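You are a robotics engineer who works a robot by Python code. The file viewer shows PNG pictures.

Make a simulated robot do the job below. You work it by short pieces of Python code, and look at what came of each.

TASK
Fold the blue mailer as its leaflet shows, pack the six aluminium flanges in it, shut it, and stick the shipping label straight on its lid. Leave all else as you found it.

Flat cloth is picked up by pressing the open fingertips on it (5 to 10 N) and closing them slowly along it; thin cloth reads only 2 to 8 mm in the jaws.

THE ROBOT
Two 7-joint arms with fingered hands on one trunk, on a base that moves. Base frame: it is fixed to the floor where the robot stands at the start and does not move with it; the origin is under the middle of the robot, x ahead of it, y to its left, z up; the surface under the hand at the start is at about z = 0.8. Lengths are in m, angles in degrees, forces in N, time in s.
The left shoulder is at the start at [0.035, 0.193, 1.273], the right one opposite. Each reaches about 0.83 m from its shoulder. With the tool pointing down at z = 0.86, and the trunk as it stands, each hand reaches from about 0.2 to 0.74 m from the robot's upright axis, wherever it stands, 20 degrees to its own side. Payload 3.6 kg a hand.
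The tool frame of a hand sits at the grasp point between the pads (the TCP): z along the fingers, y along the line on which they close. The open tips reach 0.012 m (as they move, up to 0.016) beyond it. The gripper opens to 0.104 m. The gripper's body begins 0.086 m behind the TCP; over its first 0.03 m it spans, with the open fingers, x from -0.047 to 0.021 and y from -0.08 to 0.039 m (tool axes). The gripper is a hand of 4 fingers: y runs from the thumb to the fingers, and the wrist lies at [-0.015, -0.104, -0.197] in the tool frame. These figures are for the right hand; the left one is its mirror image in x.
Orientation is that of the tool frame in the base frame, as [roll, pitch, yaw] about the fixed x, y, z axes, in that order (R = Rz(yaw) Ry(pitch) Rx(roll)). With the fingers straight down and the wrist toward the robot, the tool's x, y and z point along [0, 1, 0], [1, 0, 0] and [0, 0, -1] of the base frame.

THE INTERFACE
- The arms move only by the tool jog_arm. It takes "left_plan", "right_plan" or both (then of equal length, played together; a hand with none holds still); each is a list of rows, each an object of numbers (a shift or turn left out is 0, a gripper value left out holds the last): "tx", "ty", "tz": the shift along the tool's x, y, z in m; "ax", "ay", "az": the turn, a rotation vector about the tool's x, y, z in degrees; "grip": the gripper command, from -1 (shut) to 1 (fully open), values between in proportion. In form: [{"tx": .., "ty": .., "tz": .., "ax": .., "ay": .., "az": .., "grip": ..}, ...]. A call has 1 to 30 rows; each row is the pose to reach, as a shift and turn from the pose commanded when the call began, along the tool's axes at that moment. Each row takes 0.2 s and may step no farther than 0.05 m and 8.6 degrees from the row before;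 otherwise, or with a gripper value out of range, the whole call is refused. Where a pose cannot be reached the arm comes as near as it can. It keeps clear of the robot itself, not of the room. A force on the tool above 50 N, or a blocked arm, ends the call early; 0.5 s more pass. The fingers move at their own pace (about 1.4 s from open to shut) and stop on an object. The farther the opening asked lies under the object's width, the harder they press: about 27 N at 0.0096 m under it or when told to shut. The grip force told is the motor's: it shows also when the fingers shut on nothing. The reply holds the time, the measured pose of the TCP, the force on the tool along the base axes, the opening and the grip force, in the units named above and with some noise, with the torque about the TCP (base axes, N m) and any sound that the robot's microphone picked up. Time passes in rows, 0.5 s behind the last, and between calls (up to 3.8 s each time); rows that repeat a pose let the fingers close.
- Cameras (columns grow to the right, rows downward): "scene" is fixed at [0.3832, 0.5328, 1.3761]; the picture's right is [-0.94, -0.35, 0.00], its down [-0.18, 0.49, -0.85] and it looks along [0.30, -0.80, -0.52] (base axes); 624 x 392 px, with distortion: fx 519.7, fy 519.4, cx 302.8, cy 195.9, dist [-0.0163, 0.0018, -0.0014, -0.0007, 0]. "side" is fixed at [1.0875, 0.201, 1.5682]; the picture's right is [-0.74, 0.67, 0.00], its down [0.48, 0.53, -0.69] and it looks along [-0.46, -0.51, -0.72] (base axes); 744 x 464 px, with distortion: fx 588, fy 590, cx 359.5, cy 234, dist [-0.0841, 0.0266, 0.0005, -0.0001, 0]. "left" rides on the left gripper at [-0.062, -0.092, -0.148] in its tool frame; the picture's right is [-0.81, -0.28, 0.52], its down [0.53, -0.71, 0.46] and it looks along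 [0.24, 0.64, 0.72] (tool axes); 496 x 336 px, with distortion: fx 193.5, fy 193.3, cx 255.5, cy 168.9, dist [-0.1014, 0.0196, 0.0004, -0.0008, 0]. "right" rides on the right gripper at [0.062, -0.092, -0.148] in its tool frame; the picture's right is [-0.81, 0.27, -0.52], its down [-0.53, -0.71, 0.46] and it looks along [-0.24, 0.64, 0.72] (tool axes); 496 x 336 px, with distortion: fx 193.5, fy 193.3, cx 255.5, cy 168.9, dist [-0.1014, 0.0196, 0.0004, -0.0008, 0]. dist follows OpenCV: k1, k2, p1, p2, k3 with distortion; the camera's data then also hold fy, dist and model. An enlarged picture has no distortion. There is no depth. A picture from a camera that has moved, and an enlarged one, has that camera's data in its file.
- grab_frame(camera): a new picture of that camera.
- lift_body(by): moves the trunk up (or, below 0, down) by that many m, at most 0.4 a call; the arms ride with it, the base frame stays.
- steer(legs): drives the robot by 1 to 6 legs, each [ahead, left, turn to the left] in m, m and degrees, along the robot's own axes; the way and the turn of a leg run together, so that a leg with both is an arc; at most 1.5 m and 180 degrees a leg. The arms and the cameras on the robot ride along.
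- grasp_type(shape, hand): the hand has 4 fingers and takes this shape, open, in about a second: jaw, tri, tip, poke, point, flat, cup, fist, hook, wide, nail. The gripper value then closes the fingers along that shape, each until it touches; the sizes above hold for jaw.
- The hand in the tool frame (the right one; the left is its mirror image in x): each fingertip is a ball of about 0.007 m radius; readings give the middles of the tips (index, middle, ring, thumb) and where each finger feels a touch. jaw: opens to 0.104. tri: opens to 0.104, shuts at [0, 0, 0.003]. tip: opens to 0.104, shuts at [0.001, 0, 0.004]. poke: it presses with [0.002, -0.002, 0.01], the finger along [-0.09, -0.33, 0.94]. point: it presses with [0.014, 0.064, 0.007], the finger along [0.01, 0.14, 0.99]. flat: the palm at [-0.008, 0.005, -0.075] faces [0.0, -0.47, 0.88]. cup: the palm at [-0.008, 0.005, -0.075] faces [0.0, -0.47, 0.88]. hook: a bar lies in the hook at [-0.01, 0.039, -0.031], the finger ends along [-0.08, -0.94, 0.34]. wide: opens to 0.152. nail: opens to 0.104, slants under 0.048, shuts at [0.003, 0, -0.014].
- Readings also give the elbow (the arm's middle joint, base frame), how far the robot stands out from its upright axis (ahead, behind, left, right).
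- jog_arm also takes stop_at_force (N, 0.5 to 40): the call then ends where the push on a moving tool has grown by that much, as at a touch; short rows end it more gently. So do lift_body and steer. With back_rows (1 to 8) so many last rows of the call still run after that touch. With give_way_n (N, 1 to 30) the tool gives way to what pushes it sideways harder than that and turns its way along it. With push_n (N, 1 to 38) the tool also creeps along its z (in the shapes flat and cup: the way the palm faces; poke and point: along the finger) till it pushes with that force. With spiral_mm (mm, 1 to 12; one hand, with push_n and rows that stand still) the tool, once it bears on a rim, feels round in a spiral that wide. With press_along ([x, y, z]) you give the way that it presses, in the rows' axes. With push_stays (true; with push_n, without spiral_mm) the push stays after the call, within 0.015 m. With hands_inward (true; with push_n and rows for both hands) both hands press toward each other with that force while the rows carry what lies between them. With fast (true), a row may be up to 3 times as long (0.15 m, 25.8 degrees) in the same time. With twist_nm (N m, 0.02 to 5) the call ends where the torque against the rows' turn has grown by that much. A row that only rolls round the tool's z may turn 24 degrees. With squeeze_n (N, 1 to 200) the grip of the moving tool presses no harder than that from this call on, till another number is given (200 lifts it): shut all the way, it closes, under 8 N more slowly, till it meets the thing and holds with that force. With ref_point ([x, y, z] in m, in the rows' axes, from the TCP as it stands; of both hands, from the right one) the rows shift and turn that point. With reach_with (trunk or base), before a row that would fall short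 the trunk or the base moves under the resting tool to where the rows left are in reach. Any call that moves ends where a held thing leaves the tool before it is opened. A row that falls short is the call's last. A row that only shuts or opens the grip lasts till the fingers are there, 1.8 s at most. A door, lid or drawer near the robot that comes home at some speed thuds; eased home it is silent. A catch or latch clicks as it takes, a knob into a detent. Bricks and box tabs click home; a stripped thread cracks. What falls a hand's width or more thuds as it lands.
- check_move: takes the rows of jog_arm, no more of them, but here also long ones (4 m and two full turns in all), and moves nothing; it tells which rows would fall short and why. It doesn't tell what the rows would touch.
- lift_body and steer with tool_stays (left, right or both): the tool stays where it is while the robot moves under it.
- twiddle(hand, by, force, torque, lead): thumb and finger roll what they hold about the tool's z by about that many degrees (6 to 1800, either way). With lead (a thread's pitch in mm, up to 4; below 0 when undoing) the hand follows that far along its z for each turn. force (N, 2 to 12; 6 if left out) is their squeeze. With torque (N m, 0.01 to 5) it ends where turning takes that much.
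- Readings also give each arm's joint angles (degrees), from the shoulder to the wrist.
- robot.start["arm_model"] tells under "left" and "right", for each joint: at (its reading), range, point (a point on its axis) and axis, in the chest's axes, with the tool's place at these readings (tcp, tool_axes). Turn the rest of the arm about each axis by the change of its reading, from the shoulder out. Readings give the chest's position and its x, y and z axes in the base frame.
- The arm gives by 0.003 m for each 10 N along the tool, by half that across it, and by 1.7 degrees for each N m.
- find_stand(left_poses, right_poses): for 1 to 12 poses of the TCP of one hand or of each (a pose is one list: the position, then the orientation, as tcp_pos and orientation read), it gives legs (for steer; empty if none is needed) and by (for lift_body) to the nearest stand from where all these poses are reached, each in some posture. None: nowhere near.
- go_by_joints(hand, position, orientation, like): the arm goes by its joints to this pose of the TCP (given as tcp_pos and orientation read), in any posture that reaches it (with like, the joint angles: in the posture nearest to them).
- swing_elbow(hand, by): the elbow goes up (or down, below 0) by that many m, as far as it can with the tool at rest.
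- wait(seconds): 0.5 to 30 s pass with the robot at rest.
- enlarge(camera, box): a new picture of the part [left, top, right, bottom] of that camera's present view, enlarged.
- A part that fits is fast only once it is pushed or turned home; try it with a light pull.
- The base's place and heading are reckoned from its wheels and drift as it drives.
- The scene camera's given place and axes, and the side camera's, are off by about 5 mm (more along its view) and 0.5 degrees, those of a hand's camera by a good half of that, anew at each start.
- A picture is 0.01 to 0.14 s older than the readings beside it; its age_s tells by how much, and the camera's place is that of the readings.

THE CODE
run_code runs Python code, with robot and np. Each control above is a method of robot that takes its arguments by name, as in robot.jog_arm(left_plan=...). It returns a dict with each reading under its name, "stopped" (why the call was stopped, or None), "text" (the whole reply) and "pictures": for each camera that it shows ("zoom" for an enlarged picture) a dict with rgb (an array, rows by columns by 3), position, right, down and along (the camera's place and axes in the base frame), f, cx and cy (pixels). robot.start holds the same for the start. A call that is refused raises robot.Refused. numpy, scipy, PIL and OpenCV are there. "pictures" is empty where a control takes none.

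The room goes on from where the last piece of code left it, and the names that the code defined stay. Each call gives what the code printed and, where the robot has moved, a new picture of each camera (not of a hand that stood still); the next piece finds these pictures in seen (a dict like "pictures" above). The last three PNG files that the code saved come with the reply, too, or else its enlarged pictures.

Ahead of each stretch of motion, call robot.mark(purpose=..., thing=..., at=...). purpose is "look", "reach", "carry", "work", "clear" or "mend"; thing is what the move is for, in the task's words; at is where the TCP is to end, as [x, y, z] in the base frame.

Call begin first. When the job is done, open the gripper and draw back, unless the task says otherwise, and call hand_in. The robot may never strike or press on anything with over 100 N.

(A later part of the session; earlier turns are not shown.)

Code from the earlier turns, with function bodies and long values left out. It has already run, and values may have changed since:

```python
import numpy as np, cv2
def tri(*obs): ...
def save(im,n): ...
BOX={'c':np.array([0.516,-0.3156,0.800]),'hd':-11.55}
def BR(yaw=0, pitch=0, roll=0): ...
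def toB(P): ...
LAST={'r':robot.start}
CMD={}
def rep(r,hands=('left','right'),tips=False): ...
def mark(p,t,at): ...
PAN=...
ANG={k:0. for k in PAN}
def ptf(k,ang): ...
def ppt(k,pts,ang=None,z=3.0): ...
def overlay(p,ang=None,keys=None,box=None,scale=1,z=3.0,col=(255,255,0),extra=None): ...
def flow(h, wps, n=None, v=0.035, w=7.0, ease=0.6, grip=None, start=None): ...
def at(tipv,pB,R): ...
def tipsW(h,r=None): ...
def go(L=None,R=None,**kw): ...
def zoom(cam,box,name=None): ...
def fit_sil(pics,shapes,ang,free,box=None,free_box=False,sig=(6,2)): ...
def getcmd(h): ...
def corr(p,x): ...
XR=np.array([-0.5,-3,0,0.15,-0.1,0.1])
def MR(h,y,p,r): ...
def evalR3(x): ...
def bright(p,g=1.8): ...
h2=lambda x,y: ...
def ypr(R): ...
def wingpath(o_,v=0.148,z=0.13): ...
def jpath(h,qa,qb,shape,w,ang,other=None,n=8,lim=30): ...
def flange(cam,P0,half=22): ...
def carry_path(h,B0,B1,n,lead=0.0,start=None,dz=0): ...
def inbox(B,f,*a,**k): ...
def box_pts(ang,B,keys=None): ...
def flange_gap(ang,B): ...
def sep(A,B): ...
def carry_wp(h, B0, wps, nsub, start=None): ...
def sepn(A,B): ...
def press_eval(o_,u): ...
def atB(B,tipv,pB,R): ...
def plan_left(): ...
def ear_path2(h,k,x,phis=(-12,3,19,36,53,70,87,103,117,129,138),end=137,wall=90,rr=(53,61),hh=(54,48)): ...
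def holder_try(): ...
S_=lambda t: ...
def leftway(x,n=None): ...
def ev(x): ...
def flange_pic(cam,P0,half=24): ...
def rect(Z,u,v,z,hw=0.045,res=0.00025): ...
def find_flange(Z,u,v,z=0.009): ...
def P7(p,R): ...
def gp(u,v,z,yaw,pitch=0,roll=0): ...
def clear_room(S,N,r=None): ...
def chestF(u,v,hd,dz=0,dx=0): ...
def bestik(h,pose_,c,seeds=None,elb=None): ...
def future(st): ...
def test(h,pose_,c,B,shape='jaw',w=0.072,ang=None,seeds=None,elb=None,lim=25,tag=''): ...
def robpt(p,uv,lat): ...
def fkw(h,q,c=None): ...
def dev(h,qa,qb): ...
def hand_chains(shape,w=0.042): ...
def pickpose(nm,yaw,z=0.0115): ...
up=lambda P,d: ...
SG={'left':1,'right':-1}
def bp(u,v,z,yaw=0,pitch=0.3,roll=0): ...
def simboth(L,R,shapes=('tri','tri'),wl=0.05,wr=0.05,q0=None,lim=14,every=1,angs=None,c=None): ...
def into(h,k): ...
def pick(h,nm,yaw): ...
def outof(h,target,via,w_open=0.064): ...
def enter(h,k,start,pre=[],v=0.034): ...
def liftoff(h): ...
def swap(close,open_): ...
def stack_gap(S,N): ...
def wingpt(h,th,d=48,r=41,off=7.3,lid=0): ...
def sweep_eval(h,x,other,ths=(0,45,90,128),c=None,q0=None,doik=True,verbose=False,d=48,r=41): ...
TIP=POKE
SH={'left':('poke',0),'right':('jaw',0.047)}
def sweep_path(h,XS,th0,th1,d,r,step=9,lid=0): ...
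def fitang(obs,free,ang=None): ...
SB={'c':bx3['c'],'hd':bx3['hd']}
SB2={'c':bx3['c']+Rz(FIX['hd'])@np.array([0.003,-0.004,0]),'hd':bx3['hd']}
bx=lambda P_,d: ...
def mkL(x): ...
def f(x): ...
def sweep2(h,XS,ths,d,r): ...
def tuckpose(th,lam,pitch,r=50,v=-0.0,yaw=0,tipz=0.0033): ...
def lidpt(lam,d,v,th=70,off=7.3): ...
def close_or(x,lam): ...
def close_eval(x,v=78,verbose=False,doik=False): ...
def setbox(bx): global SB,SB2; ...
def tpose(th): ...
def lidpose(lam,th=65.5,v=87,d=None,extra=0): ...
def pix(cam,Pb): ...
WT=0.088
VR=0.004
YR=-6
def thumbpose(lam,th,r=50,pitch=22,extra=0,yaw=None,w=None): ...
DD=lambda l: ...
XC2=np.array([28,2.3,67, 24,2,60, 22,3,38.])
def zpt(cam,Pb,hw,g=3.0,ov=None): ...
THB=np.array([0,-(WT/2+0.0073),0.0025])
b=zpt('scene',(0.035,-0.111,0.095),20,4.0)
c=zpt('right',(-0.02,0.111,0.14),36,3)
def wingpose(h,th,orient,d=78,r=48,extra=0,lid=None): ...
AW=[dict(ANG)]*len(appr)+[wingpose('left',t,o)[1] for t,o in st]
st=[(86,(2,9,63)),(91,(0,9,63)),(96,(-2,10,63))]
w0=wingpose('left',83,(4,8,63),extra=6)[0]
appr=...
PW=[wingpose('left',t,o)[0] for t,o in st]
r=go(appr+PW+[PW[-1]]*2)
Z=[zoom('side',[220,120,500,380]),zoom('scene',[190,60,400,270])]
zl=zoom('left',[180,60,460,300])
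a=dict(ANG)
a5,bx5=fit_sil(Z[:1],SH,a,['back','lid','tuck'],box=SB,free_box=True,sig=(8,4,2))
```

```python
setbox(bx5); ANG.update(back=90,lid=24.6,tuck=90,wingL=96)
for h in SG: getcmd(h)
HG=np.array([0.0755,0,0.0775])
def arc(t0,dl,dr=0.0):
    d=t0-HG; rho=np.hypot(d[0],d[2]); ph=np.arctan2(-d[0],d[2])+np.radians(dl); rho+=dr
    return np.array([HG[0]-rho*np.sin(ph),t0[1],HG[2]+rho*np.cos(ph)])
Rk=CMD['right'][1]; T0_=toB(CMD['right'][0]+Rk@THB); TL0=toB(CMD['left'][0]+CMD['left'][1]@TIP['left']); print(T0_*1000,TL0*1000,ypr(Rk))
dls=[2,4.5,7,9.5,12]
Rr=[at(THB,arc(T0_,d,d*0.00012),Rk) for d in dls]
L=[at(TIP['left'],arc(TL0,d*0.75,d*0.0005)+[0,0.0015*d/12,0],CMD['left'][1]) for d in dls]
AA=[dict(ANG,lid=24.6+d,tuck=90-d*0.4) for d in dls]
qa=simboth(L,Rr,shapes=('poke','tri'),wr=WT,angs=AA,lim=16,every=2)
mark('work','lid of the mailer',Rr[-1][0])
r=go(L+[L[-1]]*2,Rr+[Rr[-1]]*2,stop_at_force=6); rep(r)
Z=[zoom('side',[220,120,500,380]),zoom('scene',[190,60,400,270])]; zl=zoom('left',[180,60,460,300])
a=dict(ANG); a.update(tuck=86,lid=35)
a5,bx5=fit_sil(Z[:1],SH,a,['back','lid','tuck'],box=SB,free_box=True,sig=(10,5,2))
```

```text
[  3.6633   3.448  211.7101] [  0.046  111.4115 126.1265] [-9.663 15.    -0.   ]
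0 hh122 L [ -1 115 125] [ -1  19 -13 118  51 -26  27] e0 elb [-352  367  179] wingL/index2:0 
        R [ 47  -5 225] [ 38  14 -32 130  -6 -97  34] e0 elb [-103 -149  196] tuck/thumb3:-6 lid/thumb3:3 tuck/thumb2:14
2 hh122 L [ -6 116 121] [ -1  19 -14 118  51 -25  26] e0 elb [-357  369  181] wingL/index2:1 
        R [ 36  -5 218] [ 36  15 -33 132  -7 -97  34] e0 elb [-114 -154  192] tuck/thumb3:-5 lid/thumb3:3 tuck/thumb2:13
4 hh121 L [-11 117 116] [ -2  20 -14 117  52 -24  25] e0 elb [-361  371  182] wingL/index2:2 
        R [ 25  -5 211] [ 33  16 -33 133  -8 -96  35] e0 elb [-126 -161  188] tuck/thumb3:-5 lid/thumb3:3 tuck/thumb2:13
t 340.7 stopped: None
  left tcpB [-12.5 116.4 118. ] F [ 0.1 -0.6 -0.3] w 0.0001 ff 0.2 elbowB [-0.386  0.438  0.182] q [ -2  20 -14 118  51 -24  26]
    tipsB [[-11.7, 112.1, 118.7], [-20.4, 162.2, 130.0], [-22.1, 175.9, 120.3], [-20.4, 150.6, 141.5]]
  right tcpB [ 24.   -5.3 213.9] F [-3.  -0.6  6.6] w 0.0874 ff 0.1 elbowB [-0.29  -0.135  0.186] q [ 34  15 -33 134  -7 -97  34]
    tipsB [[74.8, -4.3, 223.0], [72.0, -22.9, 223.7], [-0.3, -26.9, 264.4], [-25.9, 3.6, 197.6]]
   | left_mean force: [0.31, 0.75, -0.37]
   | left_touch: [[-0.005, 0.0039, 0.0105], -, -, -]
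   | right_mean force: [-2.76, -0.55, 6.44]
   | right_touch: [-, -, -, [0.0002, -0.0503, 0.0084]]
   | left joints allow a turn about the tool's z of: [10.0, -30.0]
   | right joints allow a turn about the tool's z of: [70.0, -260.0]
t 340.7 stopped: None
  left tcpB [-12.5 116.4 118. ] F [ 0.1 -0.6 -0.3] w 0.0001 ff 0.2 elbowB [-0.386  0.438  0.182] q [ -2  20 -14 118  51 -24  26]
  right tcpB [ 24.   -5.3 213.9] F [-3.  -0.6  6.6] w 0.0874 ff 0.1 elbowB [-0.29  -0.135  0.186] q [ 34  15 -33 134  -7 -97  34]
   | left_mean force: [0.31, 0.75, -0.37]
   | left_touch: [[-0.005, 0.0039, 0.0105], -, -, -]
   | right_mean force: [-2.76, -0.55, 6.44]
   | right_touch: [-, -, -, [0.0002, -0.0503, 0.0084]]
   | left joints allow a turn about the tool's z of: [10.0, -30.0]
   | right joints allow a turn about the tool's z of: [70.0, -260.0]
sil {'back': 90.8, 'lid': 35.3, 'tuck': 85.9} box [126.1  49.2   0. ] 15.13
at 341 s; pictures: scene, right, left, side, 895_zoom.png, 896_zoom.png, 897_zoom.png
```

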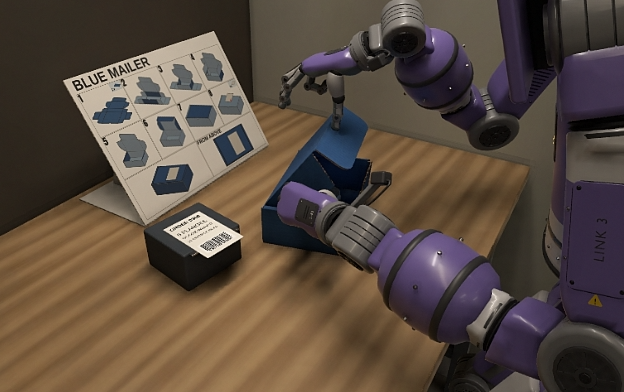

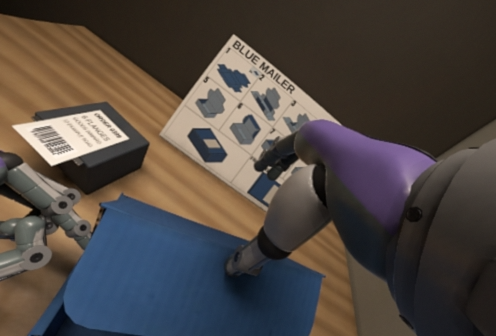

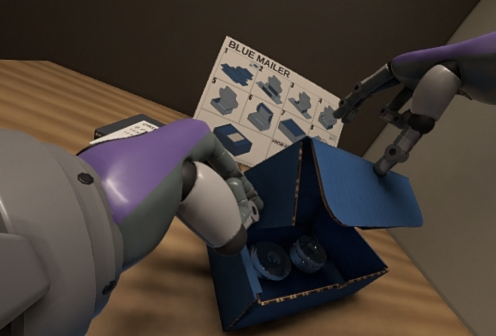

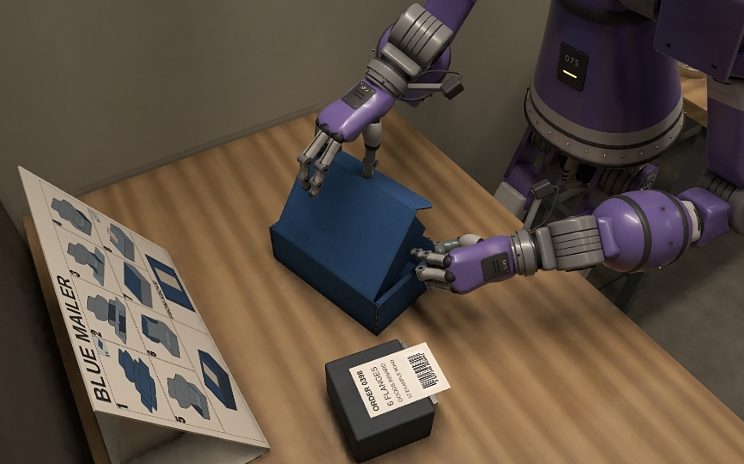

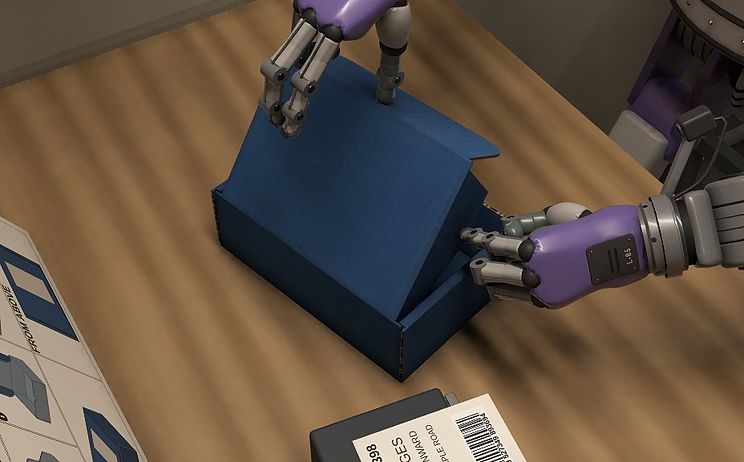

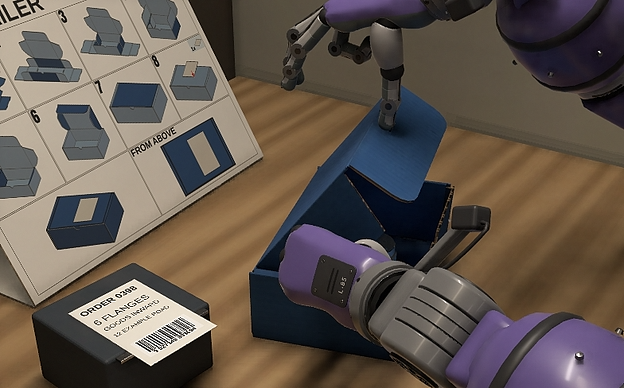

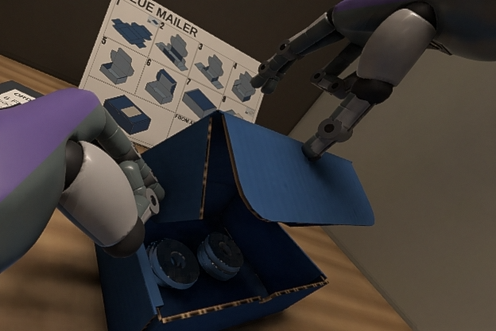

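```python
setbox(bx5); ANG.update(back=90.5,lid=35.6,tuck=86)
for h in SG: getcmd(h)
Rk=CMD['right'][1]; T0_=toB(CMD['right'][0]+Rk@THB); TL0=toB(CMD['left'][0]+CMD['left'][1]@TIP['left']); print(T0_*1000,TL0*1000)
dls=[2.5,5.5,8.5,11.5,14]
Rr=[at(THB,arc(T0_,d,d*0.00014),BR(ypr(Rk)[0],15-d*0.25,0)) for d in dls]
L=[at(TIP['left'],TL0+(np.array([-0.022,TL0[1]+0.0015,0.109])-TL0)*d/14,CMD['left'][1]) for d in dls]
AA=[dict(ANG,lid=35.6+d,tuck=86-d*0.4) for d in dls]
qa=simboth(L,Rr,shapes=('poke','tri'),wr=WT,angs=AA,lim=16,every=2)
mark('work','lid of the mailer',Rr[-1][0])
r=go(L+[L[-1]]*2,Rr+[Rr[-1]]*2,stop_at_force=6); rep(r)
Z=[zoom('side',[220,120,500,380]),zoom('scene',[190,60,400,270])]; zl=zoom('left',[180,60,460,300])
a=dict(ANG); a.update(tuck=82,lid=48)
a5,bx5=fit_sil(Z[:1],SH,a,['back','lid','tuck'],box=SB,free_box=True,sig=(10,5,2))
```

```text
[-23.1669   3.6825 194.9909] [-11.9056 113.3922 116.2605]
0 hh120 L [-13 117 115] [ -2  20 -15 117  52 -23  25] e0 elb [-362  372  183] wingL/index2:2 
        R [ 20  -5 206] [ 32  16 -33 134  -8 -96  35] e0 elb [-130 -162  186] tuck/thumb3:-5 lid/thumb3:3 tuck/thumb2:12
2 hh117 L [-17 118 112] [ -3  21 -15 117  53 -22  24] e0 elb [-366  374  185] wingL/index2:2 
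        R [  8  -5 194] [ 30  16 -33 134  -8 -96  36] e0 elb [-141 -167  183] tuck/thumb3:-5 lid/thumb3:4 tuck/thumb2:12
4 hh115 L [-21 119 109] [ -4  21 -15 117  53 -21  24] e0 elb [-369  376  186] wingL/index2:3 
        R [ -1  -5 181] [ 28  17 -34 135  -8 -96  36] e0 elb [-151 -171  181] tuck/thumb3:-5 lid/thumb3:4 tuck/thumb2:11
t 343.2 stopped: None
  left tcpB [-22.2 117.7 109.2] F [-0.6  1.1 -1.4] w 0.0001 ff 0.2 elbowB [-0.393  0.444  0.186] q [ -4  21 -15 118  52 -22  24]
    tipsB [[-20.3, 113.8, 109.8], [-30.1, 163.5, 121.2], [-31.8, 177.2, 111.5], [-30.1, 151.8, 132.7]]
  right tcpB [ -1.7  -4.6 183.4] F [-2.4 -0.1  3.7] w 0.0869 ff 0.1 elbowB [-0.321 -0.14   0.18 ] q [ 28  17 -33 135  -7 -96  35]
    tipsB [[49.5, -3.4, 189.6], [46.8, -22.0, 190.3], [-23.0, -26.9, 235.0], [-51.6, 4.1, 170.3]]
   | left_mean force: [-0.18, 0.67, -0.29]
   | left_touch: [[-0.0052, 0.0049, 0.0119], -, -, -]
   | right_mean force: [-2.47, -0.37, 4.15]
   | right_touch: [-, -, -, [0.0011, -0.049, 0.008]]
   | left joints allow a turn about the tool's z of: [10.0, -20.0]
   | right joints allow a turn about the tool's z of: [60.0, -270.0]
t 343.2 stopped: None
  left tcpB [-22.2 117.7 109.2] F [-0.6  1.1 -1.4] w 0.0001 ff 0.2 elbowB [-0.393  0.444  0.186] q [ -4  21 -15 118  52 -22  24]
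  right tcpB [ -1.7  -4.6 183.4] F [-2.4 -0.1  3.7] w 0.0869 ff 0.1 elbowB [-0.321 -0.14   0.18 ] q [ 28  17 -33 135  -7 -96  35]
   | left_mean force: [-0.18, 0.67, -0.29]
   | left_touch: [[-0.0052, 0.0049, 0.0119], -, -, -]
   | right_mean force: [-2.47, -0.37, 4.15]
   | right_touch: [-, -, -, [0.0011, -0.049, 0.008]]
   | left joints allow a turn about the tool's z of: [10.0, -20.0]
   | right joints allow a turn about the tool's z of: [60.0, -270.0]
sil {'back': 91.7, 'lid': 49.0, 'tuck': 80.5} box [126.9  49.2   0. ] 15.15
at 343 s; pictures: scene, right, left, side, 902_zoom.png, 903_zoom.png, 904_zoom.png
```

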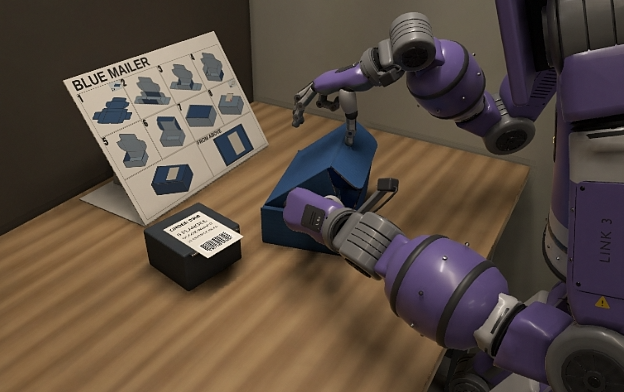

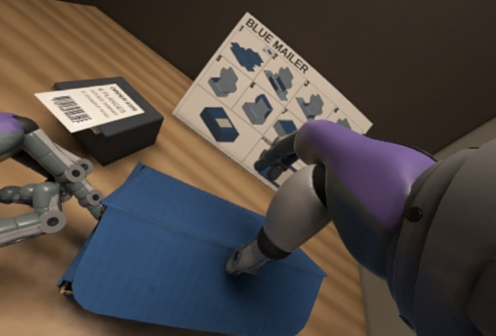

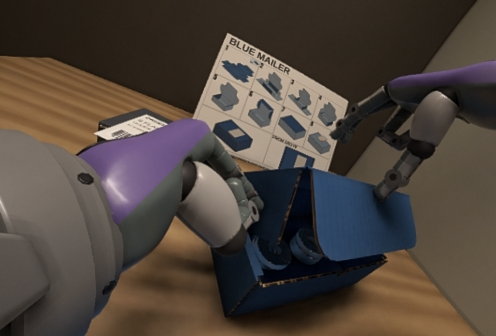

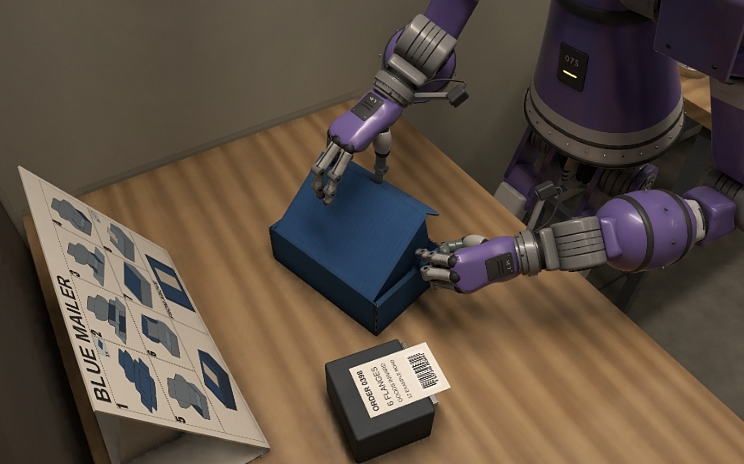

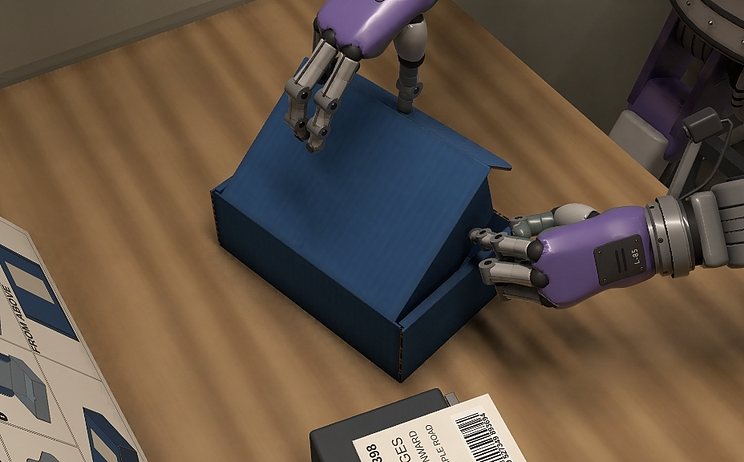

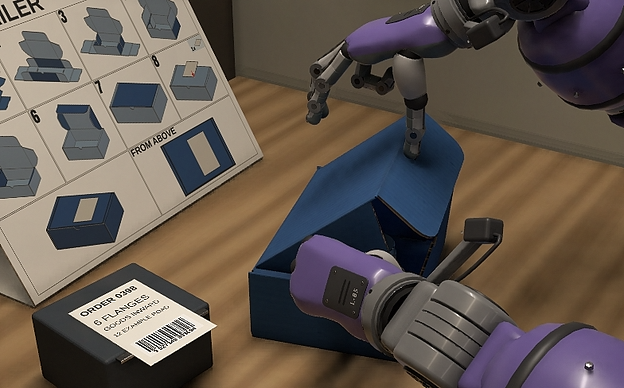

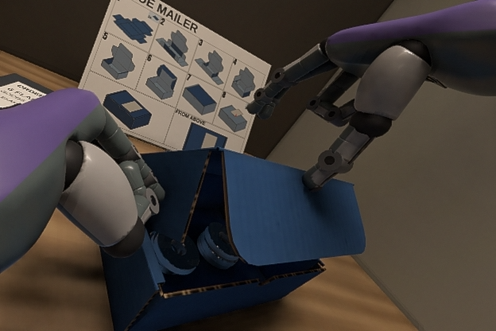

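```python
import inspect
setbox(bx5); ANG.update(back=91,lid=49.3,tuck=80.5)
print(getcmd('left'),getcmd('right'))
rep(LAST['r'],tips=True)
print(XC2, VR, YR, WT, THB, TIP)
a=bright(zoom('side',[200,100,520,400]),1.6); save(a['rgb'],'a.png')
b=bright(zoom('scene',[130,40,430,300]),1.6); save(b['rgb'],'b.png')
c=robot.grab_frame(camera='left')['pictures']['left']; save(c['rgb'],'c.png')
```

```text
[0.7978 0.4887 0.3278] [ 0.6013 -0.5916 -1.8269]
t 343.2 stopped: None
  left tcpB [-23.  117.8 109.2] F [-0.6  1.1 -1.4] w 0.0001 ff 0.2 elbowB [-0.393  0.444  0.186] q [ -4  21 -15 118  52 -22  24]
    tipsB [[-21.0, 113.9, 109.8], [-30.8, 163.7, 121.2], [-32.5, 177.3, 111.5], [-30.9, 152.0, 132.7]]
  right tcpB [ -2.5  -4.4 183.4] F [-2.4 -0.1  3.7] w 0.0869 ff 0.1 elbowB [-0.322 -0.14   0.18 ] q [ 28  17 -33 135  -7 -96  35]
    tipsB [[48.7, -3.3, 189.6], [46.0, -21.9, 190.3], [-23.8, -26.7, 235.0], [-52.4, 4.3, 170.3]]
   | left_mean force: [-0.18, 0.67, -0.29]
   | left_touch: [[-0.0052, 0.0049, 0.0119], -, -, -]
   | right_mean force: [-2.47, -0.37, 4.15]
   | right_touch: [-, -, -, [0.0011, -0.049, 0.008]]
   | left joints allow a turn about the tool's z of: [10.0, -20.0]
   | right joints allow a turn about the tool's z of: [60.0, -270.0]
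[28.   2.3 67.  24.   2.  60.  22.   3.  38. ] 0.004 -6 0.088 [ 0.     -0.0513  0.0025] {'left': array([-0.0016, -0.0009,  0.0033]), 'right': array([ 0.0016, -0.0009,  0.0033])}
at 343 s; pictures: scene, side, a.png, b.png, c.png
```

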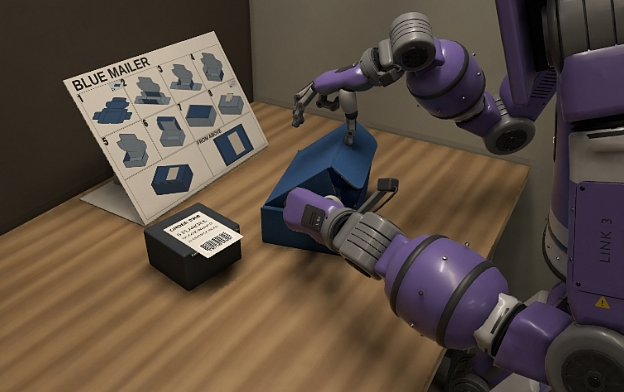

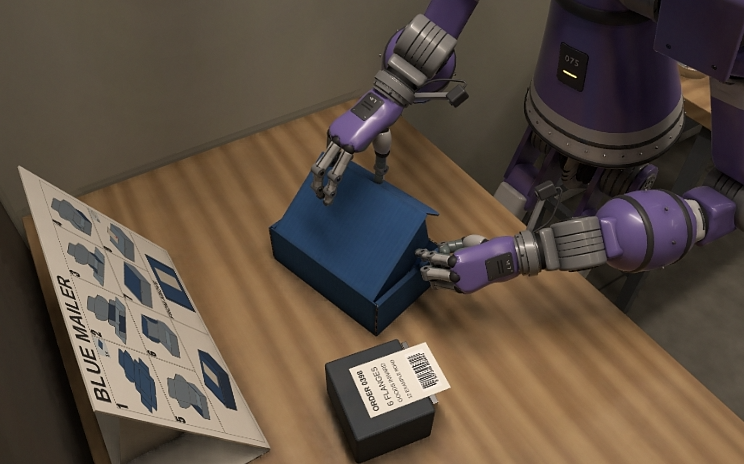

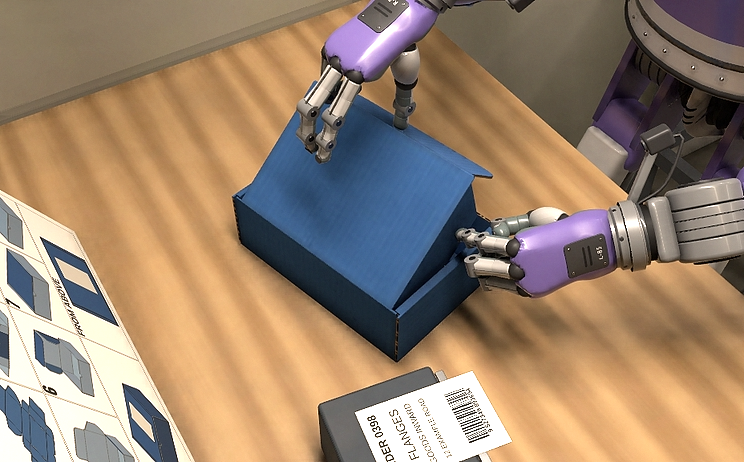

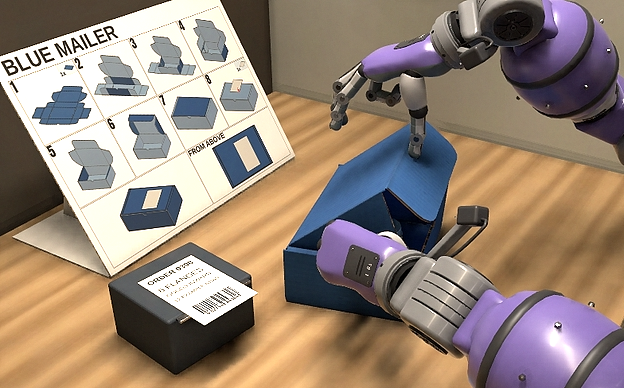

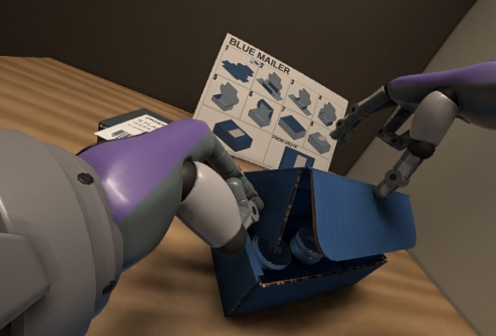

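```python
def tipB(h,P=None):
    P=P or CMD[h]; return toB(P[0]+P[1]@TIP[h])*1000
print(tipB('left'))
P1,a1=lidpose(49.3,80.5,v=85,d=72,extra=3); print(tipB('left',P1))
P0,_=lidpose(49.3,80.5,v=95,d=74,extra=13); print(tipB('left',P0))
wps=[at(TIP['left'],np.array([-14,127,122])/1000,MR('left',4,8,63)),
     at(TIP['left'],np.array([18,126,144])/1000,MR('left',14,5,62)),
     P0,P1]
L=flow('left',wps,v=0.022,w=6)
print(len(L))
qq=simboth(L,None,shapes=('poke','tri'),wl=0.0,wr=0.088,lim=20)
```

```text
[-22.8874 114.55   109.3   ]
[ 30.1091  85.     133.3971]
[ 35.1138  95.     142.2826]
6
0 hh121 L [-17 128 117] [ -1  26 -16 117  59 -23  24] e0 elb [-355  404  193] wingL/index2:11 
        R [ -2  -5 182] [ 28  17 -33 135  -8 -96  36] e0 elb [-152 -171  180] tuck/thumb3:-4 lid/thumb3:4 tuck/thumb2:11
1 hh123 L [ -5 131 130] [  5  32 -17 116  66 -27  24] e0 elb [-325  432  201] wingL/index2:12 lid/index2:14 
        R [ -2  -5 182] [ 28  17 -33 135  -8 -96  36] e0 elb [-152 -171  180] tuck/thumb3:-4 lid/thumb3:4 tuck/thumb2:11
2 hh127 L [ 17 130 144] [ 14  35 -20 112  76 -33  22] e0 elb [-283  451  210] wingL/index2:15 lid/index2:15 
        R [ -2  -5 182] [ 28  17 -33 135  -8 -96  36] e0 elb [-152 -171  180] tuck/thumb3:-4 lid/thumb3:4 tuck/thumb2:11
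3 hh112 L [ 32 116 144] [ 23  34 -23 105  82 -40  17] e0 elb [-243  450  212] lid/index2:15 wingL/index2:16 
        R [ -2  -5 182] [ 28  17 -33 135  -8 -96  36] e0 elb [-152 -171  180] tuck/thumb3:-4 lid/thumb3:4 tuck/thumb2:11
4 hh94 L [ 37  97 142] [ 29  32 -26 100  84 -45  15] e0 elb [-214  440  212] lid/index2:16 
        R [ -2  -5 182] [ 28  17 -33 135  -8 -96  36] e0 elb [-152 -171  180] tuck/thumb3:-4 lid/thumb3:4 tuck/thumb2:11
5 hh91 L [ 32  88 134] [ 29  31 -27 100  83 -44  14] e0 elb [-216  434  208] lid/index2:6 lid/thumb3:17 lid/thumb2:17 
        R [ -2  -5 182] [ 28  17 -33 135  -8 -96  36] e0 elb [-152 -171  180] tuck/thumb3:-4 lid/thumb3:4 tuck/thumb2:11
at 343 s; pictures: none, as the robot has not moved
```

```python
P1,a1=lidpose(49.3,80.5,v=85,d=72,extra=-0.5)
wps[-1]=P1
L=flow('left',wps,v=0.02,w=6)
mark('reach','lid of the blue mailer',P1[0])
r=go(L=L); rep(r,tips=True)
a=bright(zoom('side',[220,120,500,380]),1.6); save(overlay(a),'a.png')
b=bright(zoom('scene',[220,80,430,270]),1.6); save(b['rgb'],'b.png')
```

```text
t 345.1 stopped: None
  left tcpB [ 30.1  88.9 130.7] F [ 0.4 -0.1 -0.6] w 0.0001 ff 0.0 elbowB [-0.229  0.465  0.208] q [ 28  31 -28 100  84 -43  14]
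    tipsB [[29.9, 85.1, 131.6], [44.4, 132.5, 145.1], [47.8, 146.3, 136.1], [40.5, 121.0, 156.1]]
   | right_touch: [-, -, -, [0.0008, -0.0498, 0.0076]]
   | left joints allow a turn about the tool's z of: [110.0, -190.0]
t 345.1 stopped: None
  left tcpB [ 30.1  88.9 130.7] F [ 0.4 -0.1 -0.6] w 0.0001 ff 0.0 elbowB [-0.229  0.465  0.208] q [ 28  31 -28 100  84 -43  14]
    tipsB [[29.9, 85.1, 131.6], [44.4, 132.5, 145.1], [47.8, 146.3, 136.1], [40.5, 121.0, 156.1]]
  right tcpB [ -3.2  -4.6 182.8] F [-2.8  0.   3.6] w 0.0853 ff 0.0 elbowB [-0.327 -0.142  0.181] q [ 28  17 -33 135  -7 -96  36]
    tipsB [[48.0, -3.4, 189.0], [45.3, -22.0, 189.7], [-24.5, -26.9, 234.4], [-53.1, 4.1, 169.7]]
   | right_touch: [-, -, -, [0.0008, -0.0498, 0.0076]]
   | left joints allow a turn about the tool's z of: [110.0, -190.0]
at 345 s; pictures: scene, left, side, a.png, b.png
```

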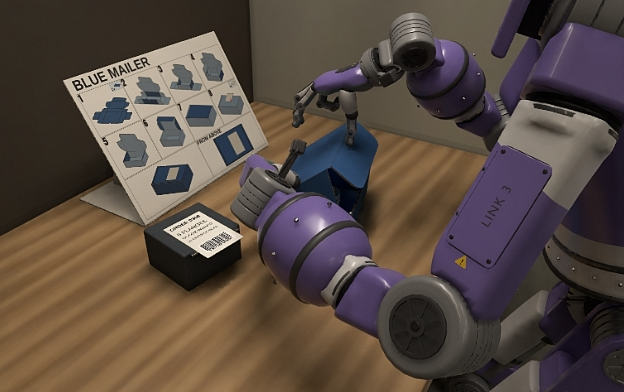

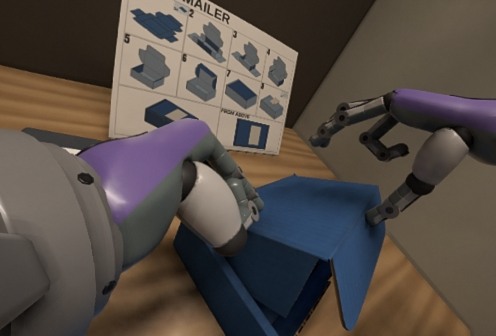

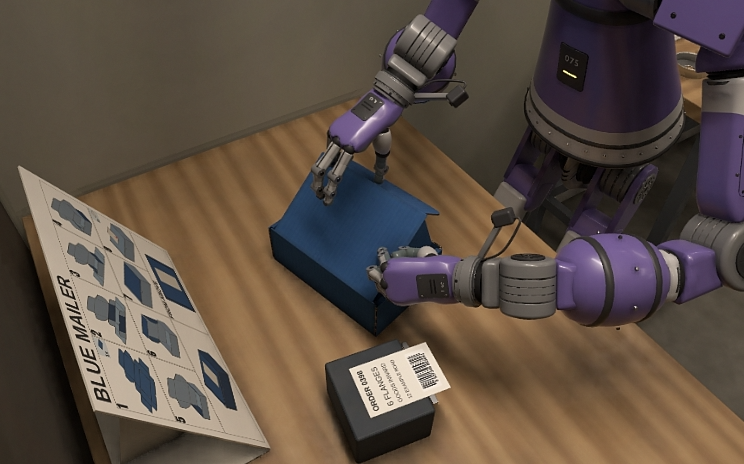

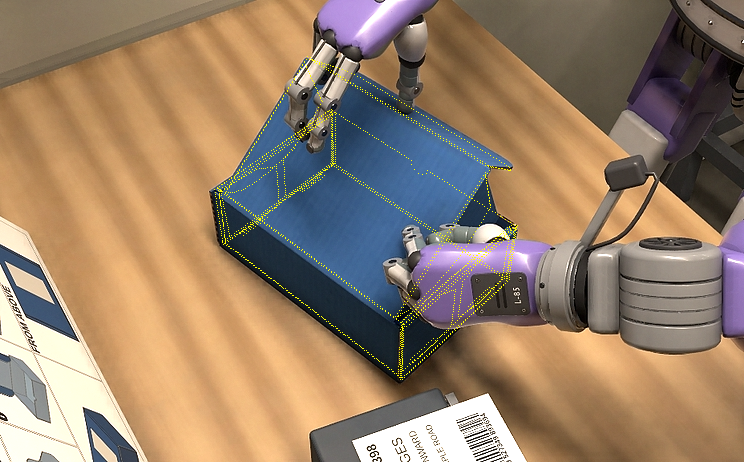

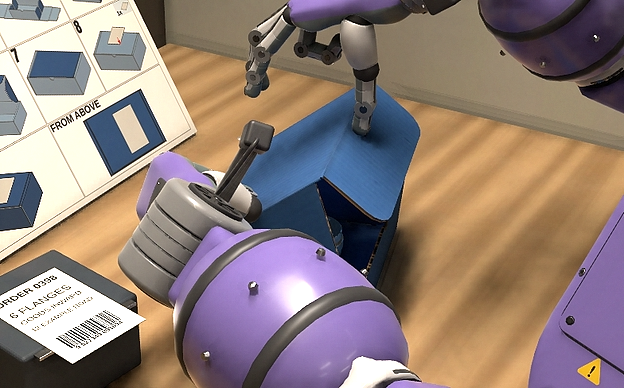

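```python
def inpanel(k,pB,a):
    R,t=ptf(k,a); return (np.array(pB)/1000-t)@R*1000
thB=toB(tipsW('right')[3])*1000; lfB=toB(tipsW('left')[0])*1000
for lam in (49.3,50,51,52):
    a=dict(ANG); a.update(back=90,lid=lam,tuck=80.5); print(lam,inpanel('tuck',thB,a).round(1),inpanel('lid',lfB,a).round(1))
print(ypr(CMD['right'][1]) if 'ypr' in globals() else None, toB(CMD['right'][0]+CMD['right'][1]@THB)*1000)
ST=[(52,80,17,11.5),(53.5,79,26,10.5),(55,80,36,10),(56.5,84,45,11),(58,90,49,13),(59.5,96,50,16),(61,102,50,19),(62,105,50,21)]
Lp=[];Rp=[];As=[]
for i,(lam,th,r_,pt) in enumerate(ST):
    P,a=lidpose(lam,th,v=85,d=72); Lp.append(P); As.append(a)
    Q,_=thumbpose(lam,th,r_,pt,yaw=np.interp(i,[0,4],[-9.5,-6])); Rp.append(Q)
qq=simboth(Lp,Rp,shapes=('poke','tri'),wl=0.0,wr=0.088,lim=20,angs=As)
for a in As: print(a['lid'],a['tuck'],(ppt('tuck',[(302.5+69,0)],a,z=0)[0]*1000).round(1))
print(PAN['tuck'],PAN['front'])
```

```text
49.3 [318.7   4.1  -5.2] [224.   85.1  -8.8]
50 [316.8   4.1  -5.7] [223.9  85.1  -9.7]
51 [314.1   4.1  -6.3] [223.7  85.1 -10.9]
52 [311.4   4.1  -6.9] [223.4  85.1 -12.2]
[-9.7132 11.5    -0.    ] [-51.0079   3.3404 168.8957]
0 hh90 L [ 28  88 129] [ 28  31 -28 100  82 -43  15] e0 elb [-219  435  208] lid/index2:1 lid/thumb3:13 lid/thumb2:13 
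        R [-11  -4 178] [ 26  18 -34 136  -9 -95  36] e0 elb [-160 -175  179] tuck/thumb3:1 lid/thumb3:10 tuck/thumb2:15
1 hh83 L [ 27  88 128] [ 27  31 -28 101  82 -43  15] e0 elb [-221  435  208] lid/index2:1 lid/thumb3:14 lid/thumb2:14 
        R [-19  -3 168] [ 25  19 -34 137  -8 -94  36] e0 elb [-169 -182  178] tuck/thumb3:0 tuck/thumb2:15 lid/thumb3:16
2 hh77 L [ 25  88 126] [ 27  31 -28 101  82 -43  15] e0 elb [-222  435  207] lid/index2:1 lid/thumb3:14 lid/thumb2:14 
        R [-28  -3 156] [ 22  20 -34 137  -8 -92  37] e0 elb [-181 -190  177] tuck/thumb3:0 tuck/thumb2:14
3 hh72 L [ 24  88 125] [ 27  31 -28 101  80 -42  16] e0 elb [-223  436  208] lid/index2:1 lid/thumb3:14 lid/thumb2:14 
        R [-34  -2 143] [ 19  22 -35 137 -10 -88  38] e0 elb [-195 -199  177] tuck/thumb3:0 lid/ring1:12 lid/ring2:12
4 hh69 L [ 23  88 124] [ 27  32 -29 102  78 -42  17] e0 elb [-224  437  208] lid/index2:1 lid/thumb3:15 lid/thumb2:15 
        R [-34  -1 134] [ 17  23 -36 136 -12 -83  39] e0 elb [-206 -208  179] tuck/thumb3:1 lid/ring1:7 lid/ring2:7
5 hh69 L [ 22  88 122] [ 27  32 -29 103  77 -42  18] e0 elb [-225  438  208] lid/index2:1 wingL/index2:15 lid/thumb3:15 
        R [-33  -1 128] [ 15  24 -36 135 -15 -78  41] e0 elb [-217 -213  179] tuck/thumb3:1 lid/ring1:5 lid/ring2:5
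6 hh68 L [ 21  88 121] [ 27  32 -29 103  75 -42  19] e0 elb [-225  439  209] lid/index2:1 wingL/index2:15 lid/thumb3:16 
        R [-30  -1 124] [ 13  25 -37 134 -19 -73  43] e0 elb [-227 -217  180] tuck/thumb3:0 lid/ring1:6 lid/ring2:6
7 hh68 L [ 20  88 120] [ 27  32 -29 104  74 -42  20] e0 elb [-226  439  209] lid/index2:1 wingL/index2:15 lid/thumb3:16 
        R [-29  -1 122] [ 12  25 -37 134 -22 -70  44] e0 elb [-233 -220  181] tuck/thumb3:0 lid/ring1:6 lid/ring2:6
52 80 [-93.1   0.  124.5]
53.5 79 [-95.1   0.  120.9]
55 80 [-95.3   0.  115.5]
56.5 84 [-92.7   0.  107.7]
58 90 [-87.6   0.   99. ]
59.5 96 [-81.8   0.   91.2]
61 102 [-75.4   0.   84.4]
62 105 [-72.    0.   80.8]
('lid', (302.5, 0), (1, 0), [(302.5, 103), (302.5, -103), (np.float64(349.5), np.float64(-103.0)), (np.float64(356.29837387624883), np.float64(-101.92324335849338)), (np.float64(362.4312755504344), np.float64(-98.79837387624885)), (np.float64(367.29837387624883), np.float64(-93.9312755504344)), (np.float64(370.4232433584934), np.float64(-87.79837387624885)), (np.float64(371.5), np.float64(-81.0)), (np.float64(371.5), np.float64(81.0)), (np.float64(370.4232433584934), np.float64(87.79837387624885)), (np.float64(367.29837387624883), np.float64(93.9312755504344)), (np.float64(362.4312755504344), np.float64(98.79837387624885)), (np.float64(356.29837387624883), np.float64(101.92324335849338)), (np.float64(349.5), np.float64(103.0))]) ('base', (-77, 0), (-1, 0), [(-77, 116), (-77, -116), (-151.5, -116), (np.float64(-151.5), np.float64(-10.5)), (np.float64(-146.25), np.float64(-9.093266739736606)), (np.float64(-142.4067332602634), np.float64(-5.249999999999999)), (np.float64(-141.0), np.float64(0.0)), (np.float64(-142.4067332602634), np.float64(5.249999999999999)), (np.float64(-146.25), np.float64(9.093266739736606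)), (np.float64(-151.5), np.float64(10.5)), (-151.5, 116)])
at 345 s; pictures: none, as the robot has not moved
```

```python
Lw=[lidpose(53,80,v=85,d=72)[0]]+[lidpose(l,80,v=85,d=72)[0] for l in (54.3,55.5,56.8,58)]
Rw=Rp[:5]
L=flow('left',Lw,n=10,ease=0.4); R=flow('right',Rw,n=10,ease=0.5)
mark('work','lid and tuck flap of the blue mailer',R[-1][0])
r=go(L=L,R=R,stop_at_force=14)
ANG.update(back=90,lid=58,tuck=90)
ps=zoom('side',[220,120,500,380]); a=bright(ps,1.6); save(overlay(a),'a.png')
b=bright(zoom('scene',[220,80,430,270]),1.8); save(b['rgb'],'b.png')
c=bright(zoom('left',[200,130,460,336]),2.0); save(c['rgb'],'c.png')
```

```text
t 348.1 stopped: None
  left tcpB [ 22.5  88.2 124.1] F [ 0.7 -0.5  0.4] w 0.0001 ff 0.0 elbowB [-0.238  0.465  0.206] q [ 27  32 -29 102  78 -42  17]
    tipsB [[22.3, 84.3, 124.9], [36.2, 131.2, 140.4], [39.5, 145.5, 132.1], [32.2, 119.3, 150.9]]
  right tcpB [-36.6  -1.3 134.9] F [-1.6  0.4  0.4] w 0.087 ff 0.0 elbowB [-0.387 -0.162  0.179] q [ 17  24 -36 136 -11 -83  39]
    tipsB [[14.3, 3.0, 142.6], [12.7, -15.8, 143.3], [-57.9, -24.6, 186.0], [-86.9, 4.0, 120.1]]
   | right_touch: [-, -, -, [0.0008, -0.0492, 0.0077]]
   | left joints allow a turn about the tool's z of: [160.0, -170.0]
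   | right joints allow a turn about the tool's z of: [50.0, -310.0]
at 348 s; pictures: scene, right, left, side, a.png, b.png, c.png
```

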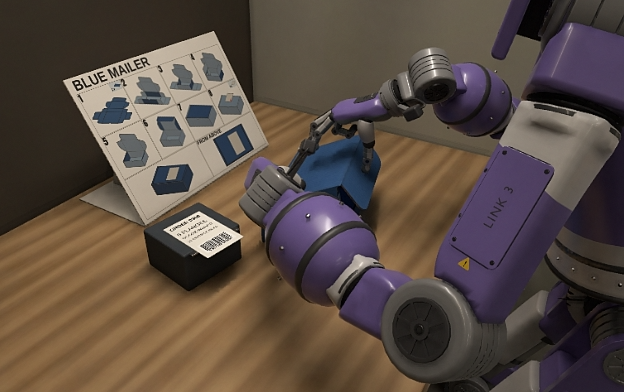

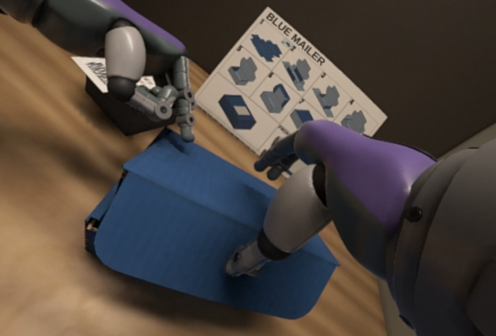

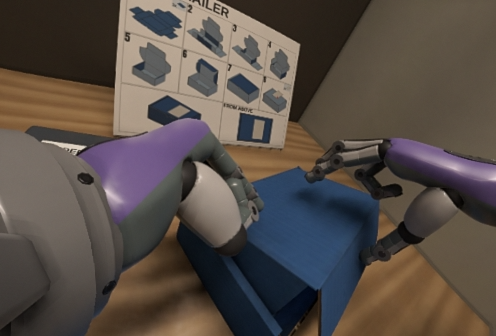

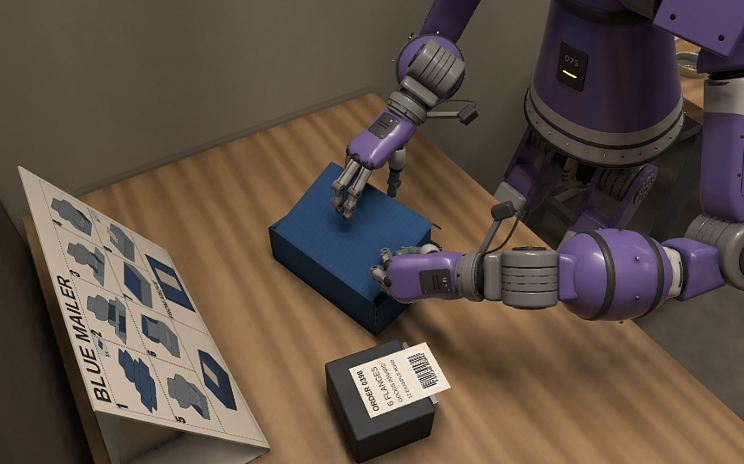

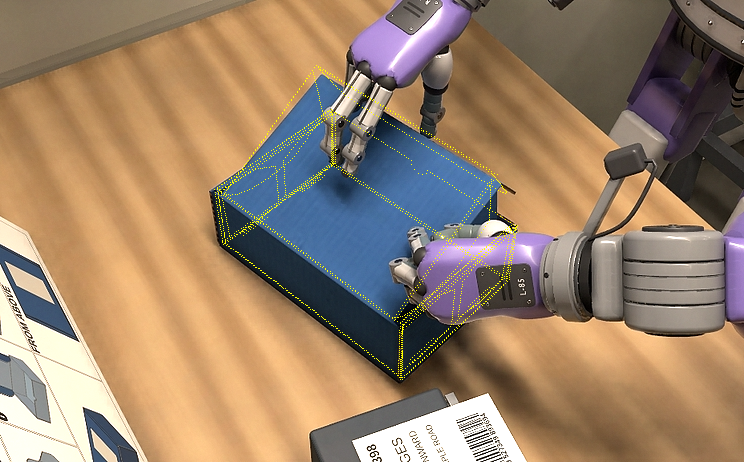

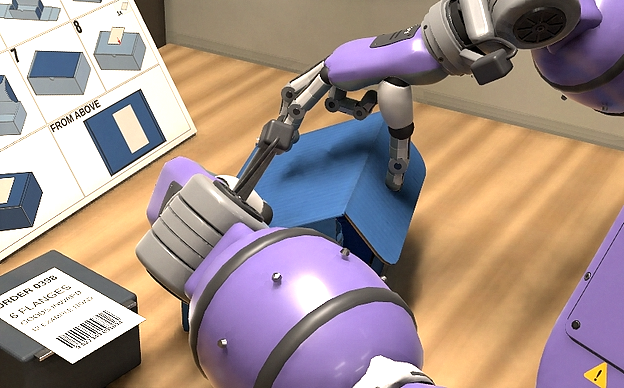

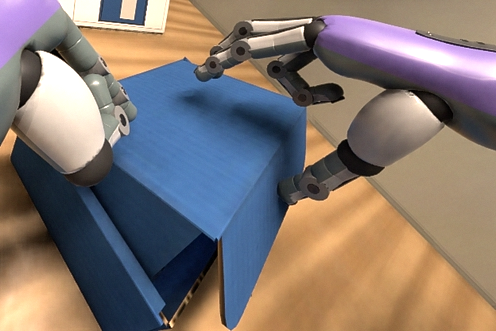

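```python
SH=dict(SH); print(SH)
print(XR)
pl=dict(robot.grab_frame(camera='left')['pictures']['left'],cam='left'); pr=dict(robot.grab_frame(camera='right')['pictures']['right'],cam='right')
prc=corr(pr,XR)
a1,bx6=fit_sil([ps],SH,ANG,['lid','tuck'],box=SB,free_box=True)
a2,_=fit_sil([prc],SH,ANG,['lid','tuck'],box=BOX)
a3,_=fit_sil([pl],SH,ANG,['lid','tuck'],box=BOX)
save(overlay(bright(ps,1.6),a1,box=bx6),'a.png'); save(overlay(bright(prc,2.0),a2,scale=2),'b.png'); save(overlay(bright(pl,2.0),a3,scale=2),'c.png')
```

```text
{'left': ('poke', 0), 'right': ('jaw', 0.088)}
[-0.5  -3.    0.    0.15 -0.1   0.1 ]
sil {'lid': 66.2, 'tuck': 74.1} box [127.4  49.6   0. ] 15.25
sil {'lid': 66.6, 'tuck': 71.1} box [125.7  49.2   0. ] 15.15
sil {'lid': 66.0, 'tuck': 73.8} box [125.7  49.2   0. ] 15.15
at 348 s; pictures: a.png, b.png, c.png
```

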